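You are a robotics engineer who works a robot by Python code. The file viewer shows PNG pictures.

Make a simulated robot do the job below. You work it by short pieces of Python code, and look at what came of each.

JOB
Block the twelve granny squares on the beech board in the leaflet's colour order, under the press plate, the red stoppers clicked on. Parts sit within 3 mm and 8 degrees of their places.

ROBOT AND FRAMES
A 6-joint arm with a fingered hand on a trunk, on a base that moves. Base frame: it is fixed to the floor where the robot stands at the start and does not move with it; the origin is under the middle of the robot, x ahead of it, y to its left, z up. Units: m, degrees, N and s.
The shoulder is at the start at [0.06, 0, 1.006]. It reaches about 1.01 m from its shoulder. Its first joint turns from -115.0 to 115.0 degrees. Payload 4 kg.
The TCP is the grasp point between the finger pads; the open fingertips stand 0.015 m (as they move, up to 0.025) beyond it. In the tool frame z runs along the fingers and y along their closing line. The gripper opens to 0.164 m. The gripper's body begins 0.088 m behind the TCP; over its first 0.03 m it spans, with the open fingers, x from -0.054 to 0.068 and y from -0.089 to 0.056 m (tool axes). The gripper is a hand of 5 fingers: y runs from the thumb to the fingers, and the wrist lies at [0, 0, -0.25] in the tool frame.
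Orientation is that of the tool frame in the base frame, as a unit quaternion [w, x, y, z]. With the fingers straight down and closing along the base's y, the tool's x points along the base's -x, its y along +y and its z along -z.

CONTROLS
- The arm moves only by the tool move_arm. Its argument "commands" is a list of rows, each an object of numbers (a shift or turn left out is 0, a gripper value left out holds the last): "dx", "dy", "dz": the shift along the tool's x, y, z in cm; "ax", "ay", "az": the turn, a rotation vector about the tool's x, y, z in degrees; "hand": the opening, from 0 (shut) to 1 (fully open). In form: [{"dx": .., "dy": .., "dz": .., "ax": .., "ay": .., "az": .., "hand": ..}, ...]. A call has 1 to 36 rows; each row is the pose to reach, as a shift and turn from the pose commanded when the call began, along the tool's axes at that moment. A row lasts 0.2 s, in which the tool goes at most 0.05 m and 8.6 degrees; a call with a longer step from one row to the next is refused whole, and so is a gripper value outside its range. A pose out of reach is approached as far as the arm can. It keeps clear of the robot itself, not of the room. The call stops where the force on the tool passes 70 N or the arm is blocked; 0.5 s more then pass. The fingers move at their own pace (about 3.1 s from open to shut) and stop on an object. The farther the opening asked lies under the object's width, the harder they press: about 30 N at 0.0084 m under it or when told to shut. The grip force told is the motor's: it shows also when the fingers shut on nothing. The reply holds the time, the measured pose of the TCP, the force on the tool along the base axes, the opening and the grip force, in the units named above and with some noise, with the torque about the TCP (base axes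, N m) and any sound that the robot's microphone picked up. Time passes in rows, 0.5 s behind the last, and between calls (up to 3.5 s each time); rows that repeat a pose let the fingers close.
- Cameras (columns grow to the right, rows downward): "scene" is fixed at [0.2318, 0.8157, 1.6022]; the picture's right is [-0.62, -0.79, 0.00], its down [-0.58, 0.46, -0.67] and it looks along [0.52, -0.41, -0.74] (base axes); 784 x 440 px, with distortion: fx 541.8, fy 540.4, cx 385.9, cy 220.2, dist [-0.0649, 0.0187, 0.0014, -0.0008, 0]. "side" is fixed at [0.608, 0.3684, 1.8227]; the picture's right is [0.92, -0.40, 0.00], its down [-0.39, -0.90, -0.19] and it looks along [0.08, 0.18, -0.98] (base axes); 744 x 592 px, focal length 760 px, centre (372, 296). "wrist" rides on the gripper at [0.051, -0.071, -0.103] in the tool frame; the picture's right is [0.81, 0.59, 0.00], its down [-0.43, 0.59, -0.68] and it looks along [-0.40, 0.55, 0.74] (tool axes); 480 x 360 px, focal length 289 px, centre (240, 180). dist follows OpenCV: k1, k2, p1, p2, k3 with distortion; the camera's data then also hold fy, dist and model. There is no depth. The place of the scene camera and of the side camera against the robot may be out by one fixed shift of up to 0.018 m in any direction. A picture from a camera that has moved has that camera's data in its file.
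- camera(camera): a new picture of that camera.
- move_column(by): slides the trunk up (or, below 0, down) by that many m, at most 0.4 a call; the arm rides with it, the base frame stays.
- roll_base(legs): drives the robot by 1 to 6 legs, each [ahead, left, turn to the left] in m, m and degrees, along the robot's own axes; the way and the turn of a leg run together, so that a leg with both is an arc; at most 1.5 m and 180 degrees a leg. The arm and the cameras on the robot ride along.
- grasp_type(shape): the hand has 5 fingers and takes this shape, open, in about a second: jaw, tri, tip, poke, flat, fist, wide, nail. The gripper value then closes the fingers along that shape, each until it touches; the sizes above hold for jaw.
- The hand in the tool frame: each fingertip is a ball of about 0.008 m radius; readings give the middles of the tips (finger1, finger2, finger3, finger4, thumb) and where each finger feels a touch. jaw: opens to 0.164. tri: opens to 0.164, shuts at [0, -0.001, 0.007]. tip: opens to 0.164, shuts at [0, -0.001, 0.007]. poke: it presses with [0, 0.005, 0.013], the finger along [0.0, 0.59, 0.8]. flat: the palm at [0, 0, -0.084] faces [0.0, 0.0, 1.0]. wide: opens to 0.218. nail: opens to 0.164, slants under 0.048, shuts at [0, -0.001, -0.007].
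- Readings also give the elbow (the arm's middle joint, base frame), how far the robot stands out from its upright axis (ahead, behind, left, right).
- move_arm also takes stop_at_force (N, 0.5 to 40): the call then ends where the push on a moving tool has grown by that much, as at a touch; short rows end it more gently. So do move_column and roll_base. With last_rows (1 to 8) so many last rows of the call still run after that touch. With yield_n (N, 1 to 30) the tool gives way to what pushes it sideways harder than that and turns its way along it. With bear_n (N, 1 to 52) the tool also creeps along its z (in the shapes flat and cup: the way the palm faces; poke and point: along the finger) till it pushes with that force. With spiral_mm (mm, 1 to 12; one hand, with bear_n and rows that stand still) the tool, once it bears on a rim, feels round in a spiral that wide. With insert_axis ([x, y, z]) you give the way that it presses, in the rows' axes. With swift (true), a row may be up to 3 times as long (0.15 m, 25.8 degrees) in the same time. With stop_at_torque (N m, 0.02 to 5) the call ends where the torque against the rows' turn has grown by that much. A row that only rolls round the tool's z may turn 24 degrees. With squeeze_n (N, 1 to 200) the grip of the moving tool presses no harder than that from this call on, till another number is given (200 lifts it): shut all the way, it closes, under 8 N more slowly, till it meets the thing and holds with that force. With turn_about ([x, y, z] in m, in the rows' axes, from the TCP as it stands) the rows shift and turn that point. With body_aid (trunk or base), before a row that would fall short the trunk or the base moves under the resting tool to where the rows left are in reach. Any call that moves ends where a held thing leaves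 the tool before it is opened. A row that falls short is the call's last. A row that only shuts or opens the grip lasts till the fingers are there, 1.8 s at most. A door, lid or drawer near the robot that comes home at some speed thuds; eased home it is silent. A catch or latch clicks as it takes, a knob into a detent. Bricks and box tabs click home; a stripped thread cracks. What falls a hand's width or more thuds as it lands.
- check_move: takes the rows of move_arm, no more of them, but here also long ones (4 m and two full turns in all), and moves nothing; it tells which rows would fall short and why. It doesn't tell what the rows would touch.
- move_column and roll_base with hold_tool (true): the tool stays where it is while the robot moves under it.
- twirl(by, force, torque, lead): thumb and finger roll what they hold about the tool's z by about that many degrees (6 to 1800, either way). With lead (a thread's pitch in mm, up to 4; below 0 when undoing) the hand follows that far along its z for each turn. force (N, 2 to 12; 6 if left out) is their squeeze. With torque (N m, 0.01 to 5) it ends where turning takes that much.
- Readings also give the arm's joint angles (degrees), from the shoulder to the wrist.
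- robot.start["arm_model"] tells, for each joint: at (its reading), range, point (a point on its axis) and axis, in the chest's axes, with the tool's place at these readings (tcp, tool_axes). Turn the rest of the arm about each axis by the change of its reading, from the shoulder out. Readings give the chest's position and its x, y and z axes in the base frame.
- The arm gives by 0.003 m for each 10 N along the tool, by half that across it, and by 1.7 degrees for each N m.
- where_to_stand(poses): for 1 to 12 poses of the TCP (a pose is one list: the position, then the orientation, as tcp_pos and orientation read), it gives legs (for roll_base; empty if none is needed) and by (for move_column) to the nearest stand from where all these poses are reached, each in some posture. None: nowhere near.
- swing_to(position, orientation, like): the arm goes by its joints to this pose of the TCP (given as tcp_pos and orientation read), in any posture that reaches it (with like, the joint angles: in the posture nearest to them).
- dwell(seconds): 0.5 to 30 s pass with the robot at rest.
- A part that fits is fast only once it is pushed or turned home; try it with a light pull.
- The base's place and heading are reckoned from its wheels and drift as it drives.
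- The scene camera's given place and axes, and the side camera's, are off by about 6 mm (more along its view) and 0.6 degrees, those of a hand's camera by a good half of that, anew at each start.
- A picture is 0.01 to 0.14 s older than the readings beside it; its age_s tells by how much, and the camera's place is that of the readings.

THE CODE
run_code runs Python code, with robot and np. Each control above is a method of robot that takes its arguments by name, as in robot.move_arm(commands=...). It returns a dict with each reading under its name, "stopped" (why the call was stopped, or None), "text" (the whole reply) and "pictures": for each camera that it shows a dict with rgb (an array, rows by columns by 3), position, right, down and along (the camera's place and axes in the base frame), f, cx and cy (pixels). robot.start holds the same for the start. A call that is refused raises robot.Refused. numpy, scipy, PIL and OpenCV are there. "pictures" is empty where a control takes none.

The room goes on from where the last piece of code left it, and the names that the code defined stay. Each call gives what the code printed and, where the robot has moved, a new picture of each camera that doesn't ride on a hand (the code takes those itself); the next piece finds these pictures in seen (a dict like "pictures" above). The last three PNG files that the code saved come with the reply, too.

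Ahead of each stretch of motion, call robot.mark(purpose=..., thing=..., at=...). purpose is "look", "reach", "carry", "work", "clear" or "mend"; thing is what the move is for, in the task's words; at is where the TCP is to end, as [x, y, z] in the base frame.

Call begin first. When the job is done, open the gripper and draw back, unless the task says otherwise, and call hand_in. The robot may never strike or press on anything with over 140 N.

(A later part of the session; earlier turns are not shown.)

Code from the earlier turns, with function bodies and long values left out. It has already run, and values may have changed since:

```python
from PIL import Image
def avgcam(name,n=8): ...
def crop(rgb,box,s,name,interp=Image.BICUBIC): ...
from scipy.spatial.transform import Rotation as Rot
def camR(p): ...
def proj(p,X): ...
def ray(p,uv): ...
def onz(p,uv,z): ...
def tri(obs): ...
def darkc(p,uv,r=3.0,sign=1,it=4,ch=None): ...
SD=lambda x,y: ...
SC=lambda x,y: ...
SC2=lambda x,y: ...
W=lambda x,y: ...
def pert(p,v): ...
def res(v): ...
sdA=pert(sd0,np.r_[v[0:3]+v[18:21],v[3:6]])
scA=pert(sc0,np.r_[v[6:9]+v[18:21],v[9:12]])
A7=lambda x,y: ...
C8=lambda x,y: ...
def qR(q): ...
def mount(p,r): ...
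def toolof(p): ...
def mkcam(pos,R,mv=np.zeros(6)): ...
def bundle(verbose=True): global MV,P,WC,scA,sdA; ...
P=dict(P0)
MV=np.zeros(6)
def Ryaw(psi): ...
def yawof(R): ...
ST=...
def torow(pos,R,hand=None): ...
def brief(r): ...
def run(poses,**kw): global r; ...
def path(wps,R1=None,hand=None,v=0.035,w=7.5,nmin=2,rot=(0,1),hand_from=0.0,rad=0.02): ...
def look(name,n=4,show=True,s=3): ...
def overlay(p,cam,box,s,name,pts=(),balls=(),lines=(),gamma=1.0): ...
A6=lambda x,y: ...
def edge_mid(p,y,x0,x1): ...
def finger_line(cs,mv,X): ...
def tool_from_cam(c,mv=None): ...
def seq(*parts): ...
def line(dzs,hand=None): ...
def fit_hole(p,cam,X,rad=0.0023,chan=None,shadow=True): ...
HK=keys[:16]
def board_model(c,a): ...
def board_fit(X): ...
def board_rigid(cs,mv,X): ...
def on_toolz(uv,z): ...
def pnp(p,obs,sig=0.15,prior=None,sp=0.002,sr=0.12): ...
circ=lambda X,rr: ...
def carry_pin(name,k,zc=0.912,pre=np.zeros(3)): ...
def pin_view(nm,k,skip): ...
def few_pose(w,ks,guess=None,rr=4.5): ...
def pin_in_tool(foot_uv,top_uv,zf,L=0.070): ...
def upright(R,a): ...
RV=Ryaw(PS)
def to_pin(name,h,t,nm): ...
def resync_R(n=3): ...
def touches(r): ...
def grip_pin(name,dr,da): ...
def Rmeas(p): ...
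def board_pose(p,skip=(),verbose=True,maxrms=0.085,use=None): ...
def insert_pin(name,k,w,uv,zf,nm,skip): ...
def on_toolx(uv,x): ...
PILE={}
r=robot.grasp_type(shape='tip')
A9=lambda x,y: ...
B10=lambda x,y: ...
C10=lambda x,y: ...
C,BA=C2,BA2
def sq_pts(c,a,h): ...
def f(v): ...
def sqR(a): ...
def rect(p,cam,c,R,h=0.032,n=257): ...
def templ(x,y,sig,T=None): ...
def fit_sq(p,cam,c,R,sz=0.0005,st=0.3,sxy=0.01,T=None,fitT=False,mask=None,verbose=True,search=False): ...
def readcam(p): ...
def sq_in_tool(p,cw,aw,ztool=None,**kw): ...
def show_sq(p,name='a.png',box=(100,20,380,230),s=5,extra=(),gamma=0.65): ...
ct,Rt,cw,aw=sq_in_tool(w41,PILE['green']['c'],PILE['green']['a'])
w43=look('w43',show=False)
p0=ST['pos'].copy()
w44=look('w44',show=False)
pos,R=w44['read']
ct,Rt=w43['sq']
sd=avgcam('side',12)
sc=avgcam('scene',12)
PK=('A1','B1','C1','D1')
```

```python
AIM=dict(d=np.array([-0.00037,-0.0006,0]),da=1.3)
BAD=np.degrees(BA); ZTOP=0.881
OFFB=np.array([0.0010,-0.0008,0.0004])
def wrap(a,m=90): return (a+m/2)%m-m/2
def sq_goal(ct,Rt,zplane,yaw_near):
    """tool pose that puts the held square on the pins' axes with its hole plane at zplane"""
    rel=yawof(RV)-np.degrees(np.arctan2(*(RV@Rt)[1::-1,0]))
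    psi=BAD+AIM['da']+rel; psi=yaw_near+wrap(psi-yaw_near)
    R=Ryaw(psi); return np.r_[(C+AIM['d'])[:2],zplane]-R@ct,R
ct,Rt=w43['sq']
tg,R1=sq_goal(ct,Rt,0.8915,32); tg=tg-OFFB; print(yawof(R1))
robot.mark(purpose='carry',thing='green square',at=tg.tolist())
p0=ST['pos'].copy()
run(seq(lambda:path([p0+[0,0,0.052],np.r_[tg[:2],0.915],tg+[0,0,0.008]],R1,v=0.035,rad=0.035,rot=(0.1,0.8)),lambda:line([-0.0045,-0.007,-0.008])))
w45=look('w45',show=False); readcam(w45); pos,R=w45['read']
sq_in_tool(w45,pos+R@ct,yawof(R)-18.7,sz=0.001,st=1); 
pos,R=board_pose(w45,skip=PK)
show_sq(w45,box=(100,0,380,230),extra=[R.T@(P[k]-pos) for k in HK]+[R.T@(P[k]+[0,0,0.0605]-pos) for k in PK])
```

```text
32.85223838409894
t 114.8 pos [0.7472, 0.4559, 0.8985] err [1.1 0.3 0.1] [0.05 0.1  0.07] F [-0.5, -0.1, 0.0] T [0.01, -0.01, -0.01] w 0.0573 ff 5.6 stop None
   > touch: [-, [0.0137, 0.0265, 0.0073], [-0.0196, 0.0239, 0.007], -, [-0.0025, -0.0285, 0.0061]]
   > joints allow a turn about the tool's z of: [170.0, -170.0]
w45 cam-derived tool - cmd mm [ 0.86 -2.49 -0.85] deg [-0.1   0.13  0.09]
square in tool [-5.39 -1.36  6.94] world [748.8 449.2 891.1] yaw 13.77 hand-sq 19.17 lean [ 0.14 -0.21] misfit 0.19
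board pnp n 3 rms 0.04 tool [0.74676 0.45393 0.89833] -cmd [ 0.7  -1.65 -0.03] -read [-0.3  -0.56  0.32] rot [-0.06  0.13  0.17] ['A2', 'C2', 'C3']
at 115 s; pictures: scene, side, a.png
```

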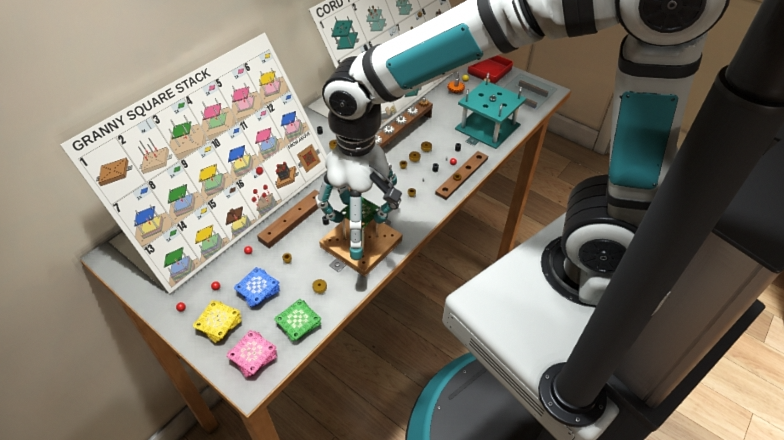

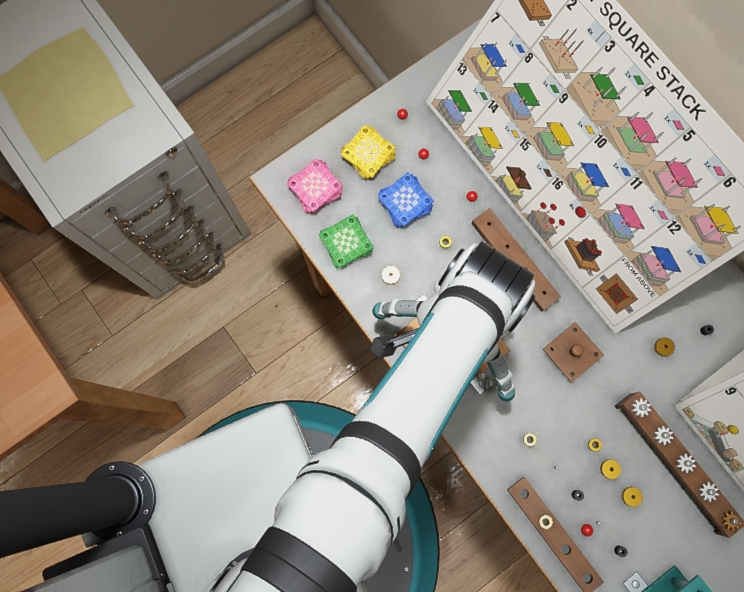

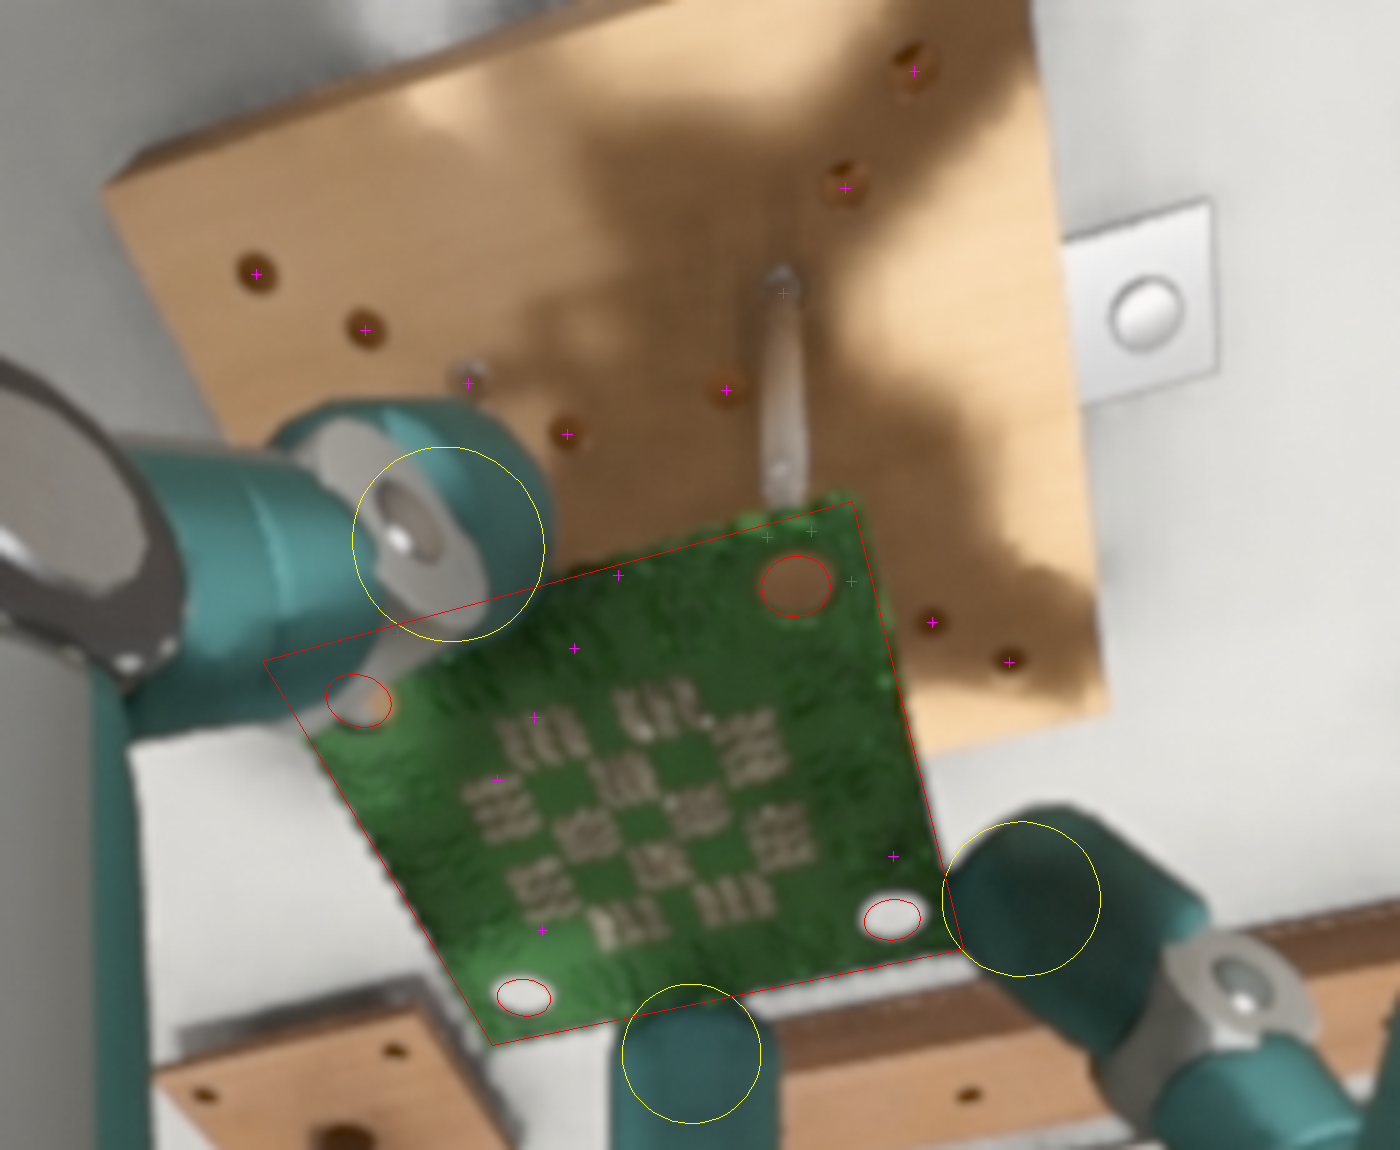

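```python
R1=Ryaw(yawof(ST['R'])+0.3); tg=ST['pos']+[0.0002,0.0006,0]
robot.mark(purpose='carry',thing='green square',at=(tg-[0,0,0.02]).tolist())
run([(tg-[0,0,z],R1,None) for z in(0.002,0.004,0.0055,0.007,0.0085,0.010,0.012,0.014,0.017,0.020)],stop_at_force=2.5)
w46=look('w46',show=False); readcam(w46); pos,R=w46['read']
sq_in_tool(w46,pos+R@ct,yawof(R)-19,sz=0.003,st=10); 
pos,R=board_pose(w46,skip=PK,maxrms=0.13)
show_sq(w46,box=(100,0,380,230),extra=[R.T@(P[k]-pos) for k in HK]+[R.T@(P[k]+[0,0,0.0605]-pos) for k in PK])
```

```text
t 117.6 pos [0.7467, 0.4548, 0.8793] err [ 0.4 -1.4  0.9] [ 0.4  -0.22  0.29] F [0.0, -0.6, 1.6] T [0.05, -0.02, 0.01] w 0.0574 ff 5.6 stop stopped in row 10: the force on the tool changed by as much as was asked; the commanded pose now lies on the row's line, as far along as the tool got
   > touch: [-, [0.0144, 0.027, 0.0061], [-0.019, 0.0247, 0.0055], -, [-0.0018, -0.0284, 0.0059]]
   > joints allow a turn about the tool's z of: [170.0, -170.0]
   > stopped in row 10: the force on the tool changed by as much as was asked; the commanded pose now lies on the row's line, as far along as the tool got
w46 cam-derived tool - cmd mm [ 1.36  0.4  -0.24] deg [ 0.46 -0.26  0.24]
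square in tool [-5.3  -1.52  6.6 ] world [749.1 449.8 872.5] yaw 14.31 hand-sq 19.1 lean [ 0.12 -4.35] misfit 0.19
too few holes
at 118 s; pictures: scene, side, a.png
```

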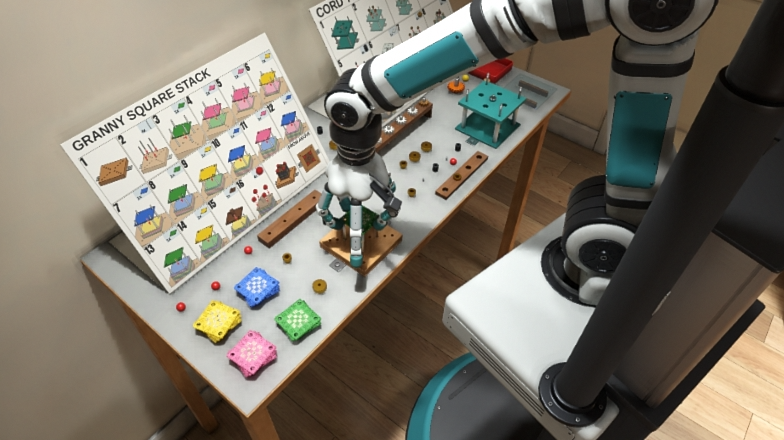

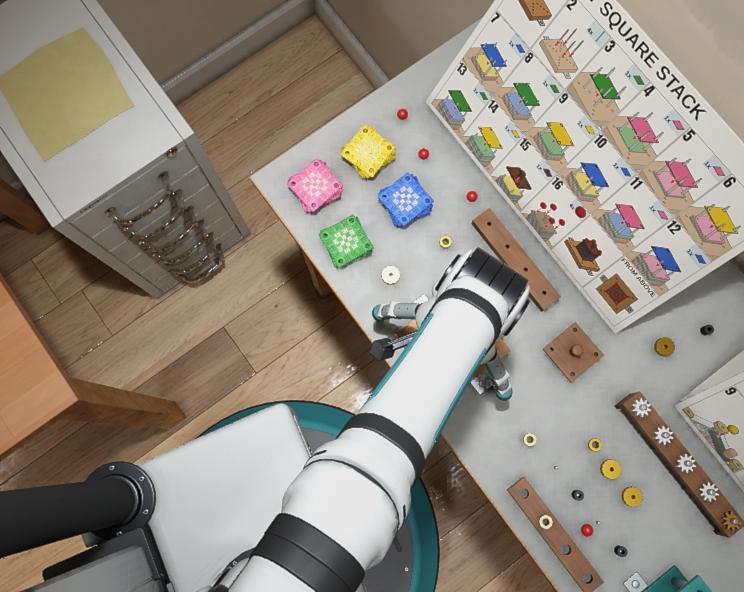

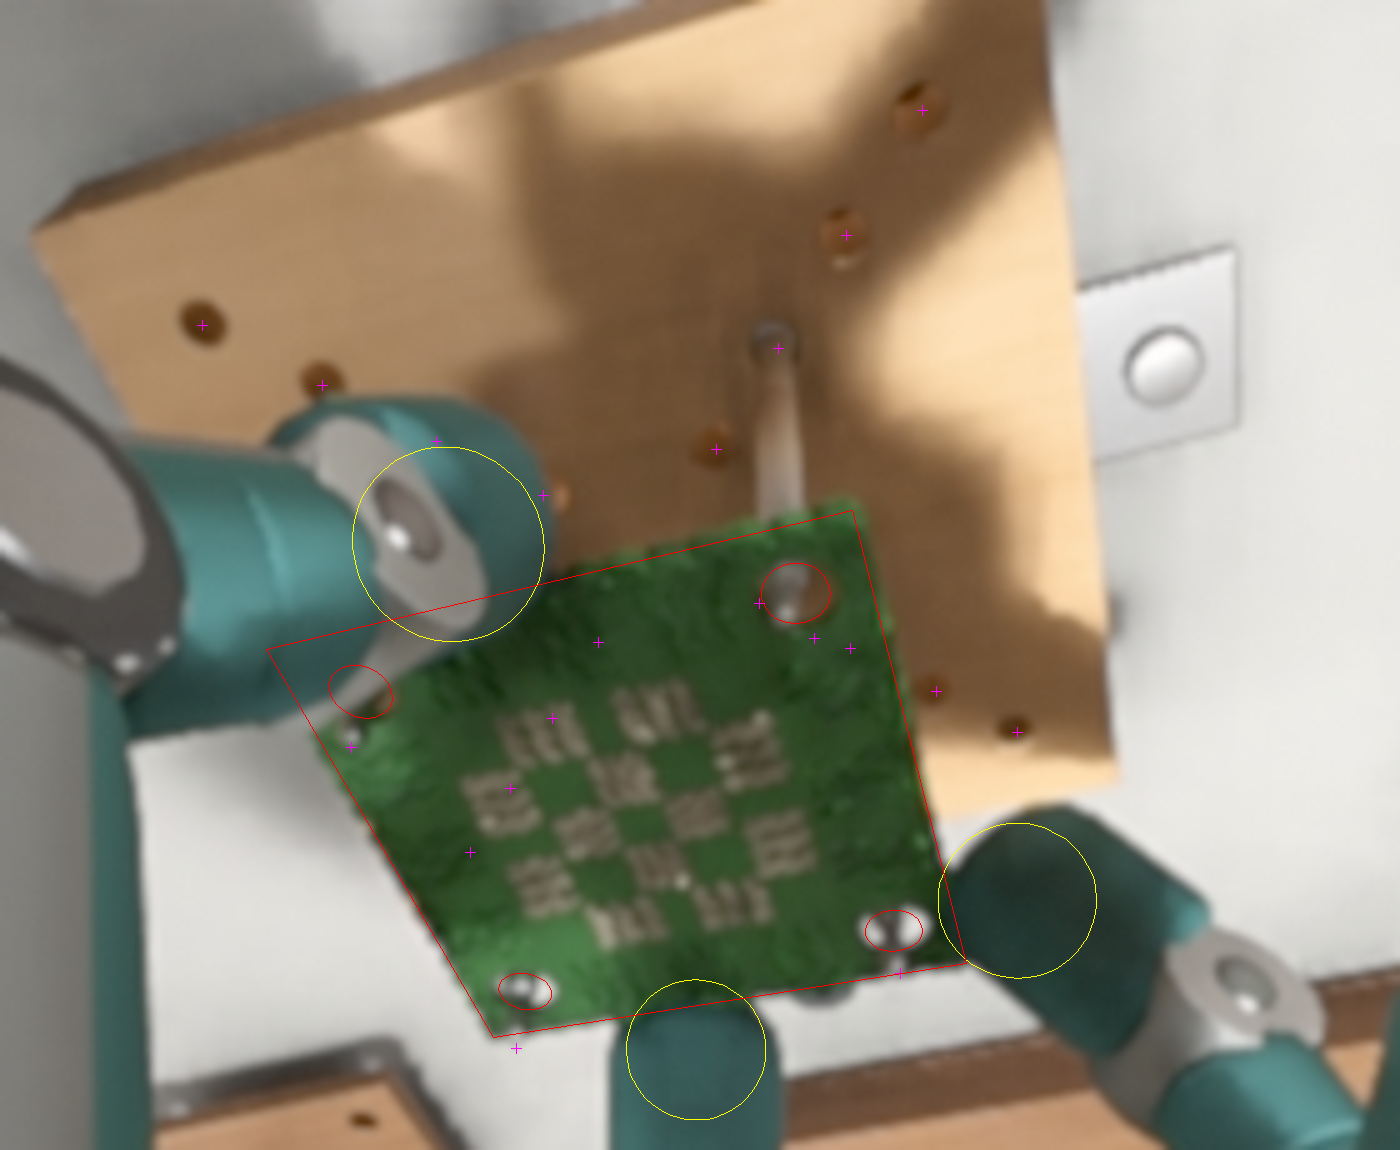

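```python
def board_pose(p,skip=PK,verbose=True,use=None):
    if 'read' not in p: readcam(p)
    pr=p['read']; pos,R=pr; rgb=p['rgb'].astype(float)+1
    q=dict(rgb=np.repeat((200*rgb[...,2]/rgb[...,0])[...,None],3,2))
    for it in range(3):
        c=mkcam(pos,R,MV); obs=[]; ks=[]
        for k in (use or HK):
            if k in skip: continue
            uv=proj(c,P[k])[0]; x,y=int(uv[0]),int(uv[1])
            if not(8<x<472 and 8<y<352): continue
            ring=np.array([rgb[int(uv[1]+6.5*np.sin(t)),int(uv[0]+6.5*np.cos(t))] for t in np.linspace(0,6.28,16)])
            g,b=ring[:,1]/ring[:,0],ring[:,2]/ring[:,0]
            if (g>0.93).any() or (g<0.55).any() or (b>0.8).any(): continue
            o=fit_hole(q,c,P[k])
            if o is None or o[1]<0.2 or o[2]>0.2 or not 1.8<o[3]<2.9 or np.linalg.norm(o[0]-uv)>(4 if it==0 else 1.5): continue
            obs.append((P[k],o[0])); ks.append(k)
        if len(obs)<2: print('too few holes'); break
        pos,R,e=pnp(p,obs,prior=pr,sig=0.2,sp=0.0007,sr=0.08)
    if verbose and len(obs)>=2: print('board pnp rms',np.round(np.sqrt((e**2).mean()),2),'tool',np.round(pos,5),'-cmd',np.round((pos-p['st']['pos'])*1e3,2),'-read',np.round((pos-pr[0])*1e3,2),'rot',np.round(np.degrees(Rot.from_matrix(R@p['st']['R'].T).as_rotvec()),2),ks)
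    p['fit']=(pos,R); p['cam']=mkcam(pos,R,MV); return pos,R
def sq_err(p):
    pos,R=p['fit']; ct,Rt=p['sq']; cw=pos+R@ct; Rw=R@Rt; da=wrap(np.degrees(np.arctan2(Rw[1,0],Rw[0,0]))-BAD)
    print('square - pins: mm',np.round((cw-C)*1e3,2),'deg',round(da,2)); return cw-C,da
for w in(w45,w46): board_pose(w); sq_err(w)
```

```text
board pnp rms 0.17 tool [0.74682 0.45386 0.89828] -cmd [ 0.76 -1.73 -0.08] -read [-0.25 -0.64  0.27] rot [-0.04  0.11  0.11] ['A2', 'A3', 'C0', 'C2', 'C3', 'D0']
square - pins: mm [-0.65 -1.67 71.92] deg 0.94
board pnp rms 0.18 tool [0.74709 0.45525 0.88034] -cmd [0.39 0.45 1.04] -read [-0.29  0.25  1.16] rot [ 0.44 -0.25  0.26] ['A3', 'C3', 'D0']
square - pins: mm [-0.47 -0.23 54.3 ] deg 1.45
at 118 s; pictures: none, as the robot has not moved
```

```python
ST['pos']=np.r_[ST['aim'][0][:2],0.8795]
p0=ST['pos'].copy(); y0=yawof(ST['R']); e,da=sq_err(w46)
def at(dx,dy,a,z): 
    R=Ryaw(y0-da+a); return (p0+ST['R']@ct-R@ct+[dx-e[0],dy-e[1],z],R,None)
robot.mark(purpose='carry',thing='green square',at=at(0,0,0,-0.012)[0].tolist())
run([at(0,0.0003,0.6,0.0013),at(0.0005,0.0008,-0.3,0.0013),at(0.0005,0.0008,-0.3,0.0008)]+[at(0.0001,0.0001,0,-z) for z in(0,0.0012,0.0026,0.0042,0.006,0.0085,0.012)],stop_at_force=3)
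w47=look('w47',show=False); readcam(w47); pos,R=w47['read']
sq_in_tool(w47,pos+R@ct,yawof(R)-19,sz=0.003,st=10); pos,R=board_pose(w47); sq_err(w47)
show_sq(w47,box=(100,0,380,230),extra=[R.T@(P[k]-pos) for k in HK]+[R.T@(P[k]+[0,0,0.0605]-pos) for k in PK])
```

```text
square - pins: mm [-0.47 -0.23 54.3 ] deg 1.45
t 120.0 pos [0.7496, 0.4551, 0.8693] err [ 2.6 -1.5  1.8] [ 0.36 -0.07 -0.02] F [-0.1, 0.2, 0.4] T [-0.03, -0.01, 0.01] w 0.0569 ff 6.0 stop None
   > touch: [-, [0.014, 0.0271, 0.005], [-0.0187, 0.0238, 0.007], -, [-0.002, -0.0297, 0.0066]]
   > joints allow a turn about the tool's z of: [170.0, -170.0]
w47 cam-derived tool - cmd mm [ 1.42 -1.35  1.06] deg [ 0.2  -0.25 -0.09]
square in tool [-5.05 -1.42  7.  ] world [750.4 450.1 861.9] yaw 12.66 hand-sq 18.99 lean [ 1.02 -2.06] misfit 0.26
board pnp rms 0.26 tool [0.74799 0.45556 0.86893] -cmd [ 1.03 -0.99  1.43] -read [-1.    0.41  0.  ] rot [ 0.3  -0.16 -0.03] ['A3', 'C3', 'D0', 'D2', 'D3']
square - pins: mm [ 0.21  0.29 42.49] deg -0.17
at 120 s; pictures: scene, side, a.png
```

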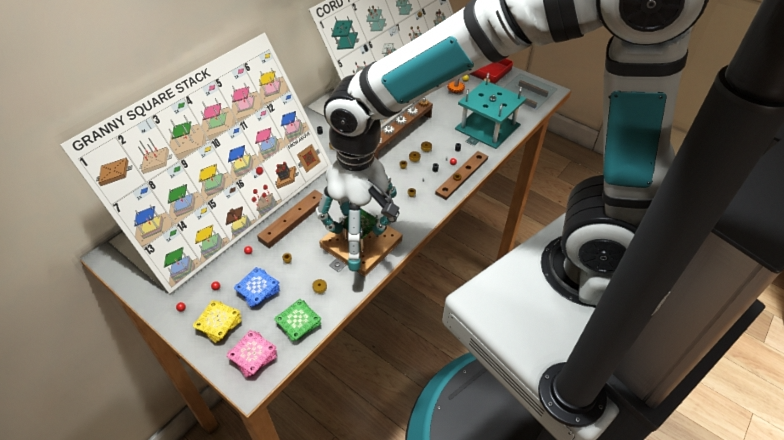

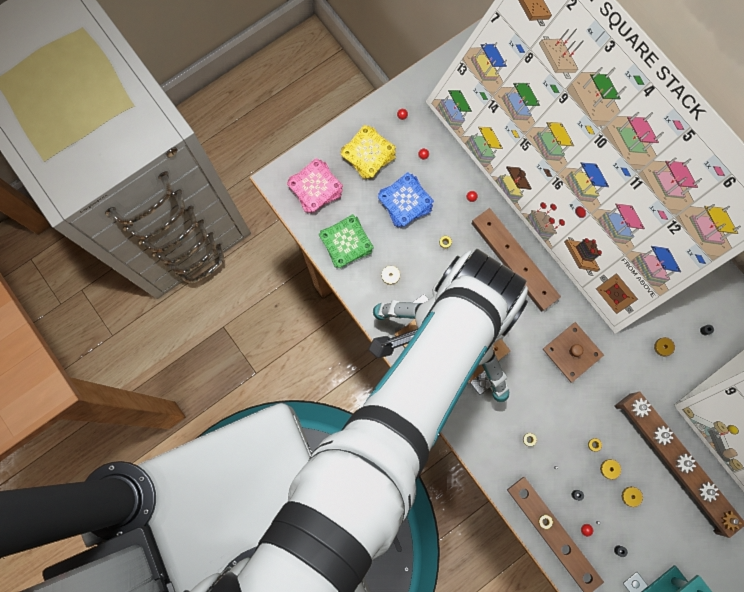

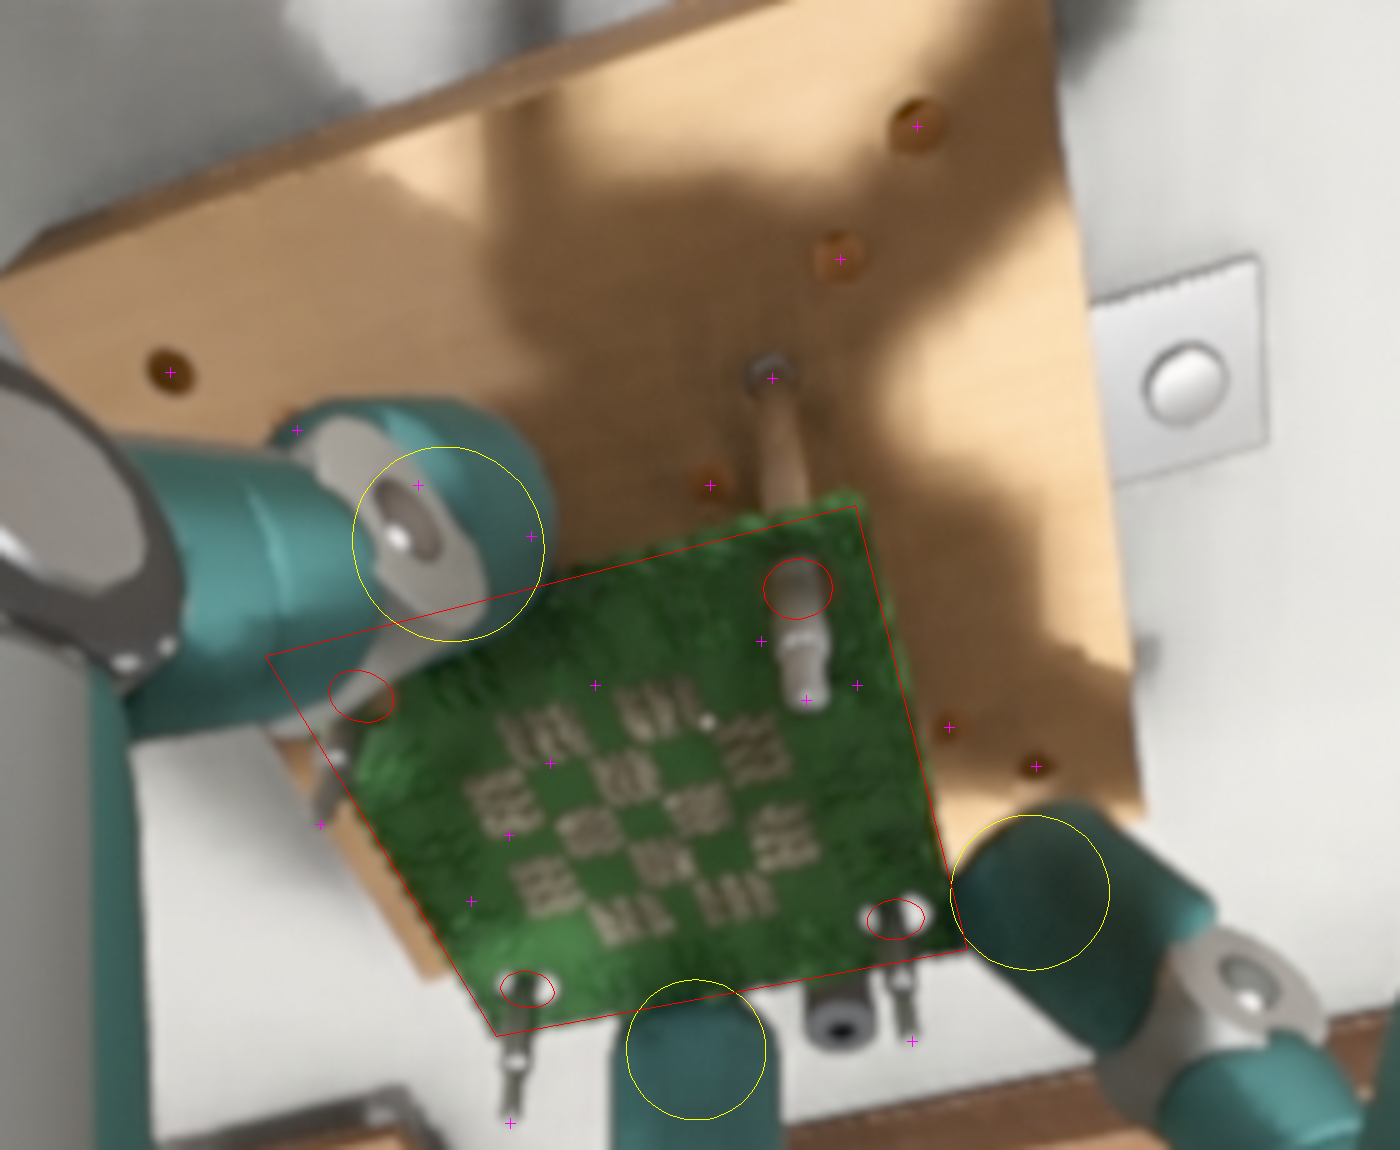

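```python
p0=ST['pos'].copy(); dz=w47['fit'][0][2]-0.8355; tg=p0+[-0.0002,-0.0002,-dz]
robot.mark(purpose='carry',thing='green square',at=tg.tolist())
run(path([tg],v=0.005),stop_at_force=3)
if r['stopped']: ST['pos']=np.r_[ST['aim'][0][:2],r['tcp_pos'][2]-0.0005]
assert r['tcp_pos'][2]<0.84
robot.mark(purpose='clear',thing='green square',at=ST['pos'].tolist())
run([(ST['pos'],ST['R'],0.42)]); print(r['fingertips'])
w48=look('w48',show=False); readcam(w48)
sq_in_tool(w48,C+[0,0,0.0035],BAD,sz=0.003,st=5,search=True); pos,R=board_pose(w48); sq_err(w48)
show_sq(w48,box=(100,0,380,260),extra=[R.T@(P[k]-pos) for k in HK]+[R.T@(P[k]+[0,0,0.0605]-pos) for k in PK])
```

```text
t 122.2 pos [0.7484, 0.4554, 0.8355] err [ 1.6 -1.   1.4] [ 0.36 -0.07 -0.02] F [0.9, -0.7, -0.4] T [0.0, -0.04, 0.01] w 0.0569 ff 6.0 stop None
   > touch: [-, [0.0137, 0.0266, 0.0059], [-0.0186, 0.024, 0.0076], -, [-0.0015, -0.0292, 0.0059]]
   > joints allow a turn about the tool's z of: [170.0, -170.0]
t 123.7 pos [0.7484, 0.4554, 0.8356] err [ 1.6 -1.   1.5] [ 0.4  -0.22 -0.02] F [0.3, -0.8, -0.6] T [-0.02, -0.02, 0.0] w 0.0685 ff 0.1 stop None
   > mean force: [-0.01, -0.04, 0.01]
   > joints allow a turn about the tool's z of: [170.0, -170.0]
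[[0.1104, -0.0362, -0.0074], [0.0248, 0.0345, 0.0057], [-0.0251, 0.0333, 0.0069], [-0.109, -0.035, -0.0074], [0.001, -0.0416, 0.0065]]
w48 cam-derived tool - cmd mm [ 2.48 -0.41  0.28] deg [ 0.11 -0.17 -0.09]
square in tool [-4.53 -4.06 10.14] world [747.8 449.7 824.8] yaw 12.6 hand-sq 19.06 lean [ 2.11 -0.05] misfit 0.54
too few holes
square - pins: mm [-1.46 -0.54  5.39] deg -0.26
at 124 s; pictures: scene, side, a.png
```

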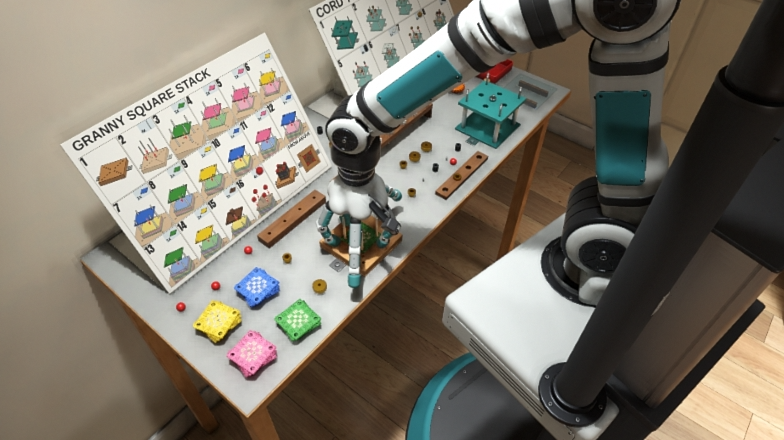

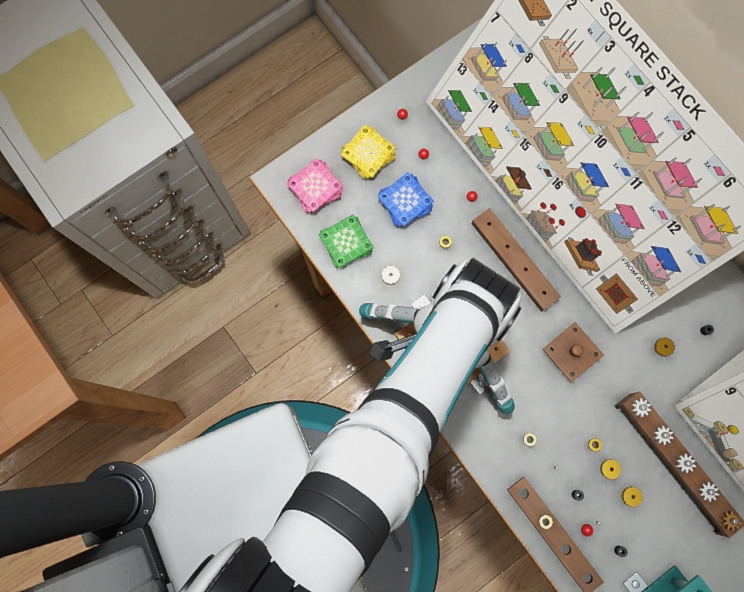

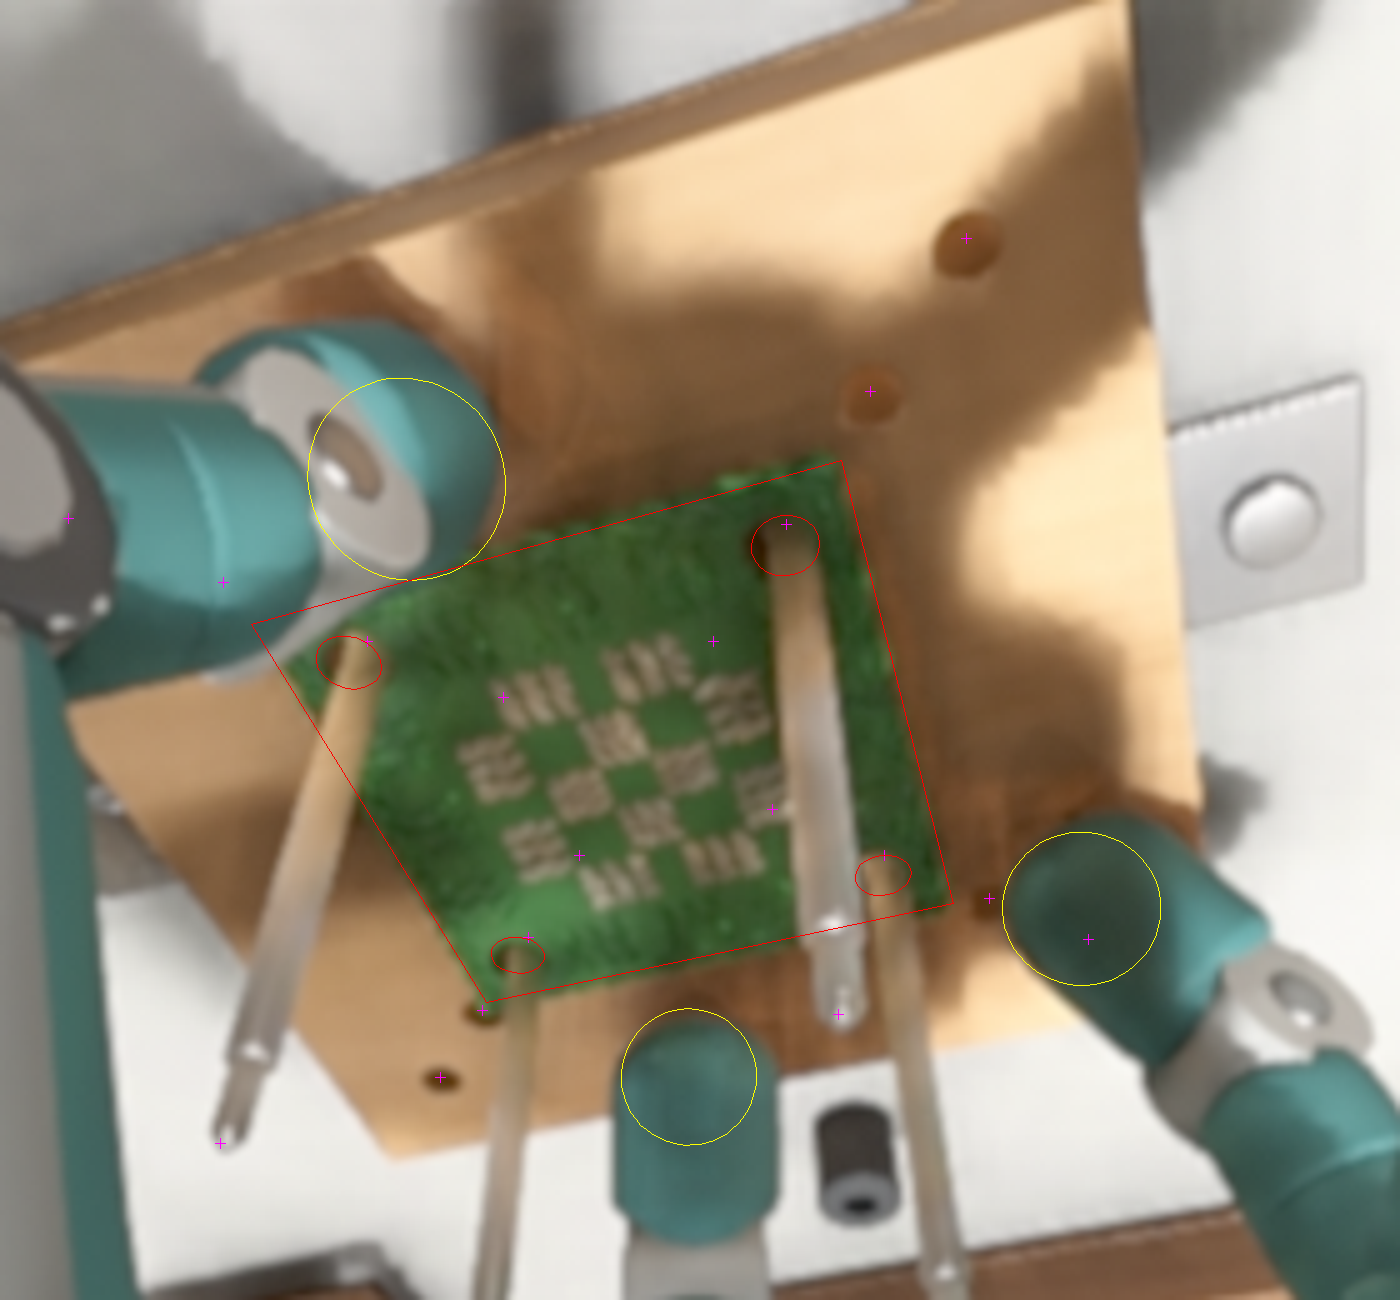

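```python
TH=0.004
for cn in PILE: PILE[cn]['n']=3; PILE[cn]['c0']=PILE[cn]['c'].copy(); PILE[cn]['a0']=PILE[cn]['a']
PILE['green']['n']=2
def pile_top(cn,sd=None,show=False):
    sd=sd or avgcam('side',8); q=PILE[cn]; k=3-q['n']
    c=np.r_[q['c0'][:2],0.8228-TH*k]; a=q['a0']-9*k
    c,R,mis=fit_sq(sd,sdA,c,sqR(a),sz=1e-5,st=0.01,search=True,verbose=False); a=np.degrees(np.arctan2(R[1,0],R[0,0]))
    print(cn,'top',np.round(c*1e3,1),'shift',np.round((c-q['c0'])[:2]*1e3,1),'yaw',round(a,1),'expected',round(q['a0']-9*k,1),'misfit',round(mis,2))
    q['c']=c; q['a']=a; return c,a
sd=avgcam('side',10)
for cn in PILE: pile_top(cn,sd)
overlay(sd,sdA,(275,110,445,280),7,'a.png',lines=[list(sq_pts(q['c'],q['a'],0.0275))+[sq_pts(q['c'],q['a'],0.0275)[0]] for q in PILE.values()],pts=[x for q in PILE.values() for x in sq_pts(q['c'],q['a'],0.021)])
def pinmask(p):
    pos,R=p.get('fit',p['read']); cam=mkcam(pos,R,MV); segs=[proj(cam,np.array([P[k],P[k]+[0,0,0.062]])) for k in PK]
    def m(X,Y):
        q=np.c_[X+.5,Y+.5]; ok=np.ones(len(q),bool)
        for a,b in segs:
            t=np.clip((q-a)@(b-a)/((b-a)@(b-a)),0,1); ok&=np.linalg.norm(q-a-t[:,None]*(b-a),axis=1)>10
        return ok
    return m
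sq_in_tool(w48,C+[0,0,0.0035],BAD,sz=0.003,st=5,mask=pinmask(w48)); sq_err(w48)
```

```text
green top [674.2 635.6 818.8] shift [ 0.  -1.1] yaw 7.5 expected 7.4 misfit 0.19
pink top [665.8 725.7 822.8] shift [-0.2 -0.3] yaw 18.8 expected 18.5 misfit 0.26
yellow top [753.6 741.6 822.8] shift [-0.1 -0.8] yaw 29.8 expected 29.1 misfit 0.25
blue top [772.5 656.3 822.8] shift [-0.4 -0.5] yaw 16.4 expected 16.3 misfit 0.19
square in tool [-6.12 -2.32 13.07] world [750.1 449.3 821.9] yaw 12.9 hand-sq 18.76 lean [-0.29 -0.47] misfit 0.18
square - pins: mm [ 0.86 -0.96  2.47] deg 0.04
at 124 s; pictures: a.png
```

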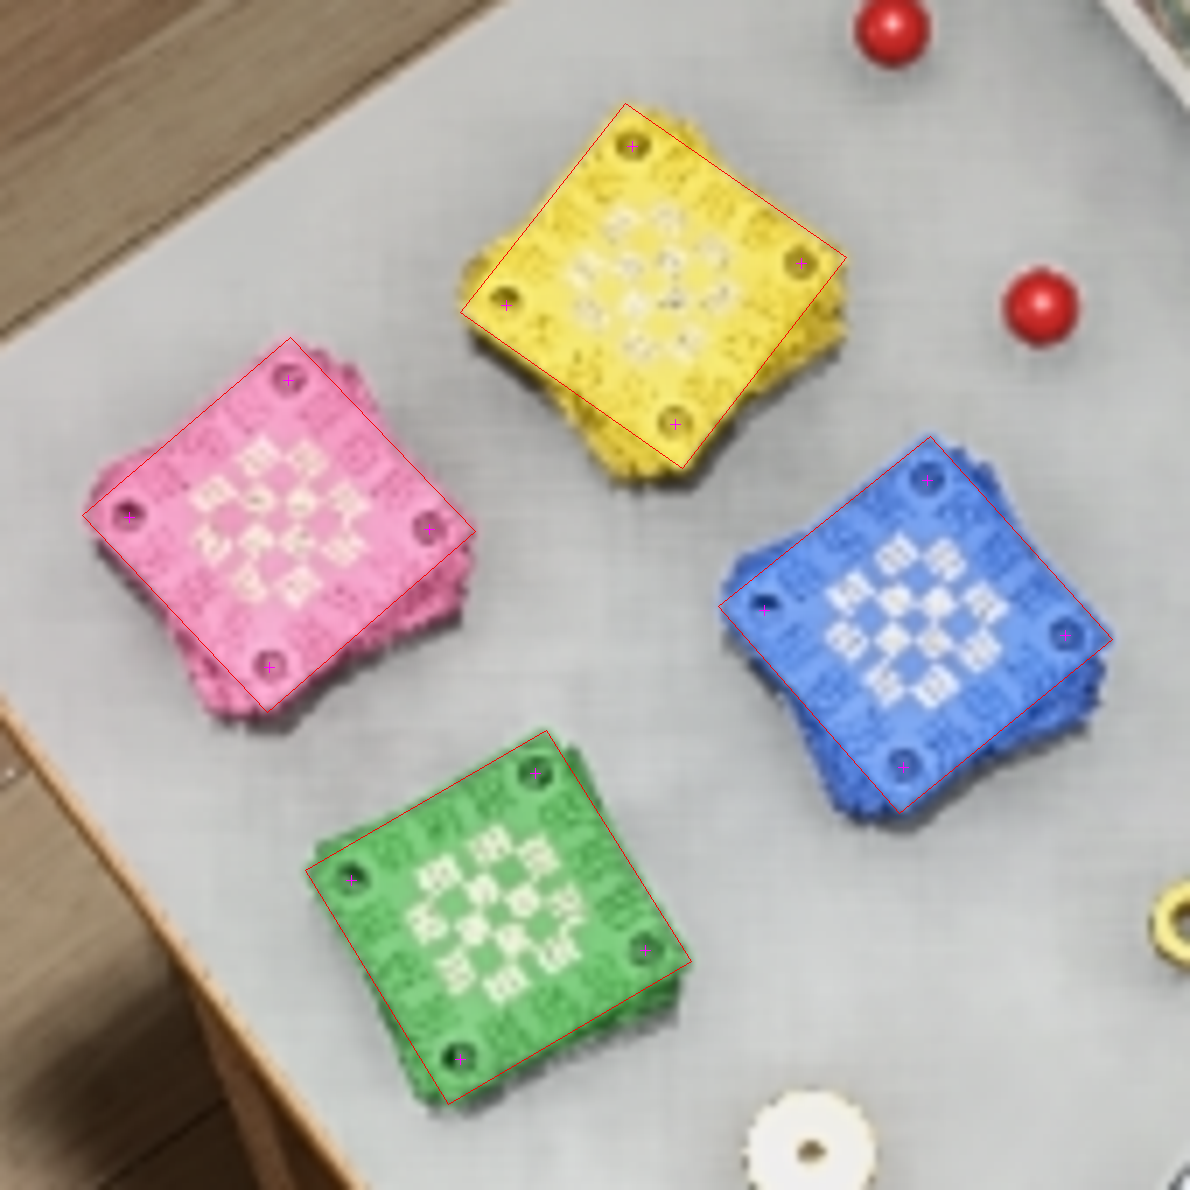

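```python
import inspect
s=inspect.getsource(fit_sq); print(s[:2200])
sd=avgcam('side',8); sc=avgcam('scene',6)
Image.fromarray(np.clip(sd['rgb'],0,255).astype(np.uint8)).resize((1488,1184),Image.BICUBIC).save('a.png')
Image.fromarray(np.clip(sc['rgb'],0,255).astype(np.uint8)).resize((1568,880),Image.BICUBIC).save('b.png')
```

```text
        if fitT: T.update(dict(zip(ks,s
at 124 s; pictures: a.png, b.png
```

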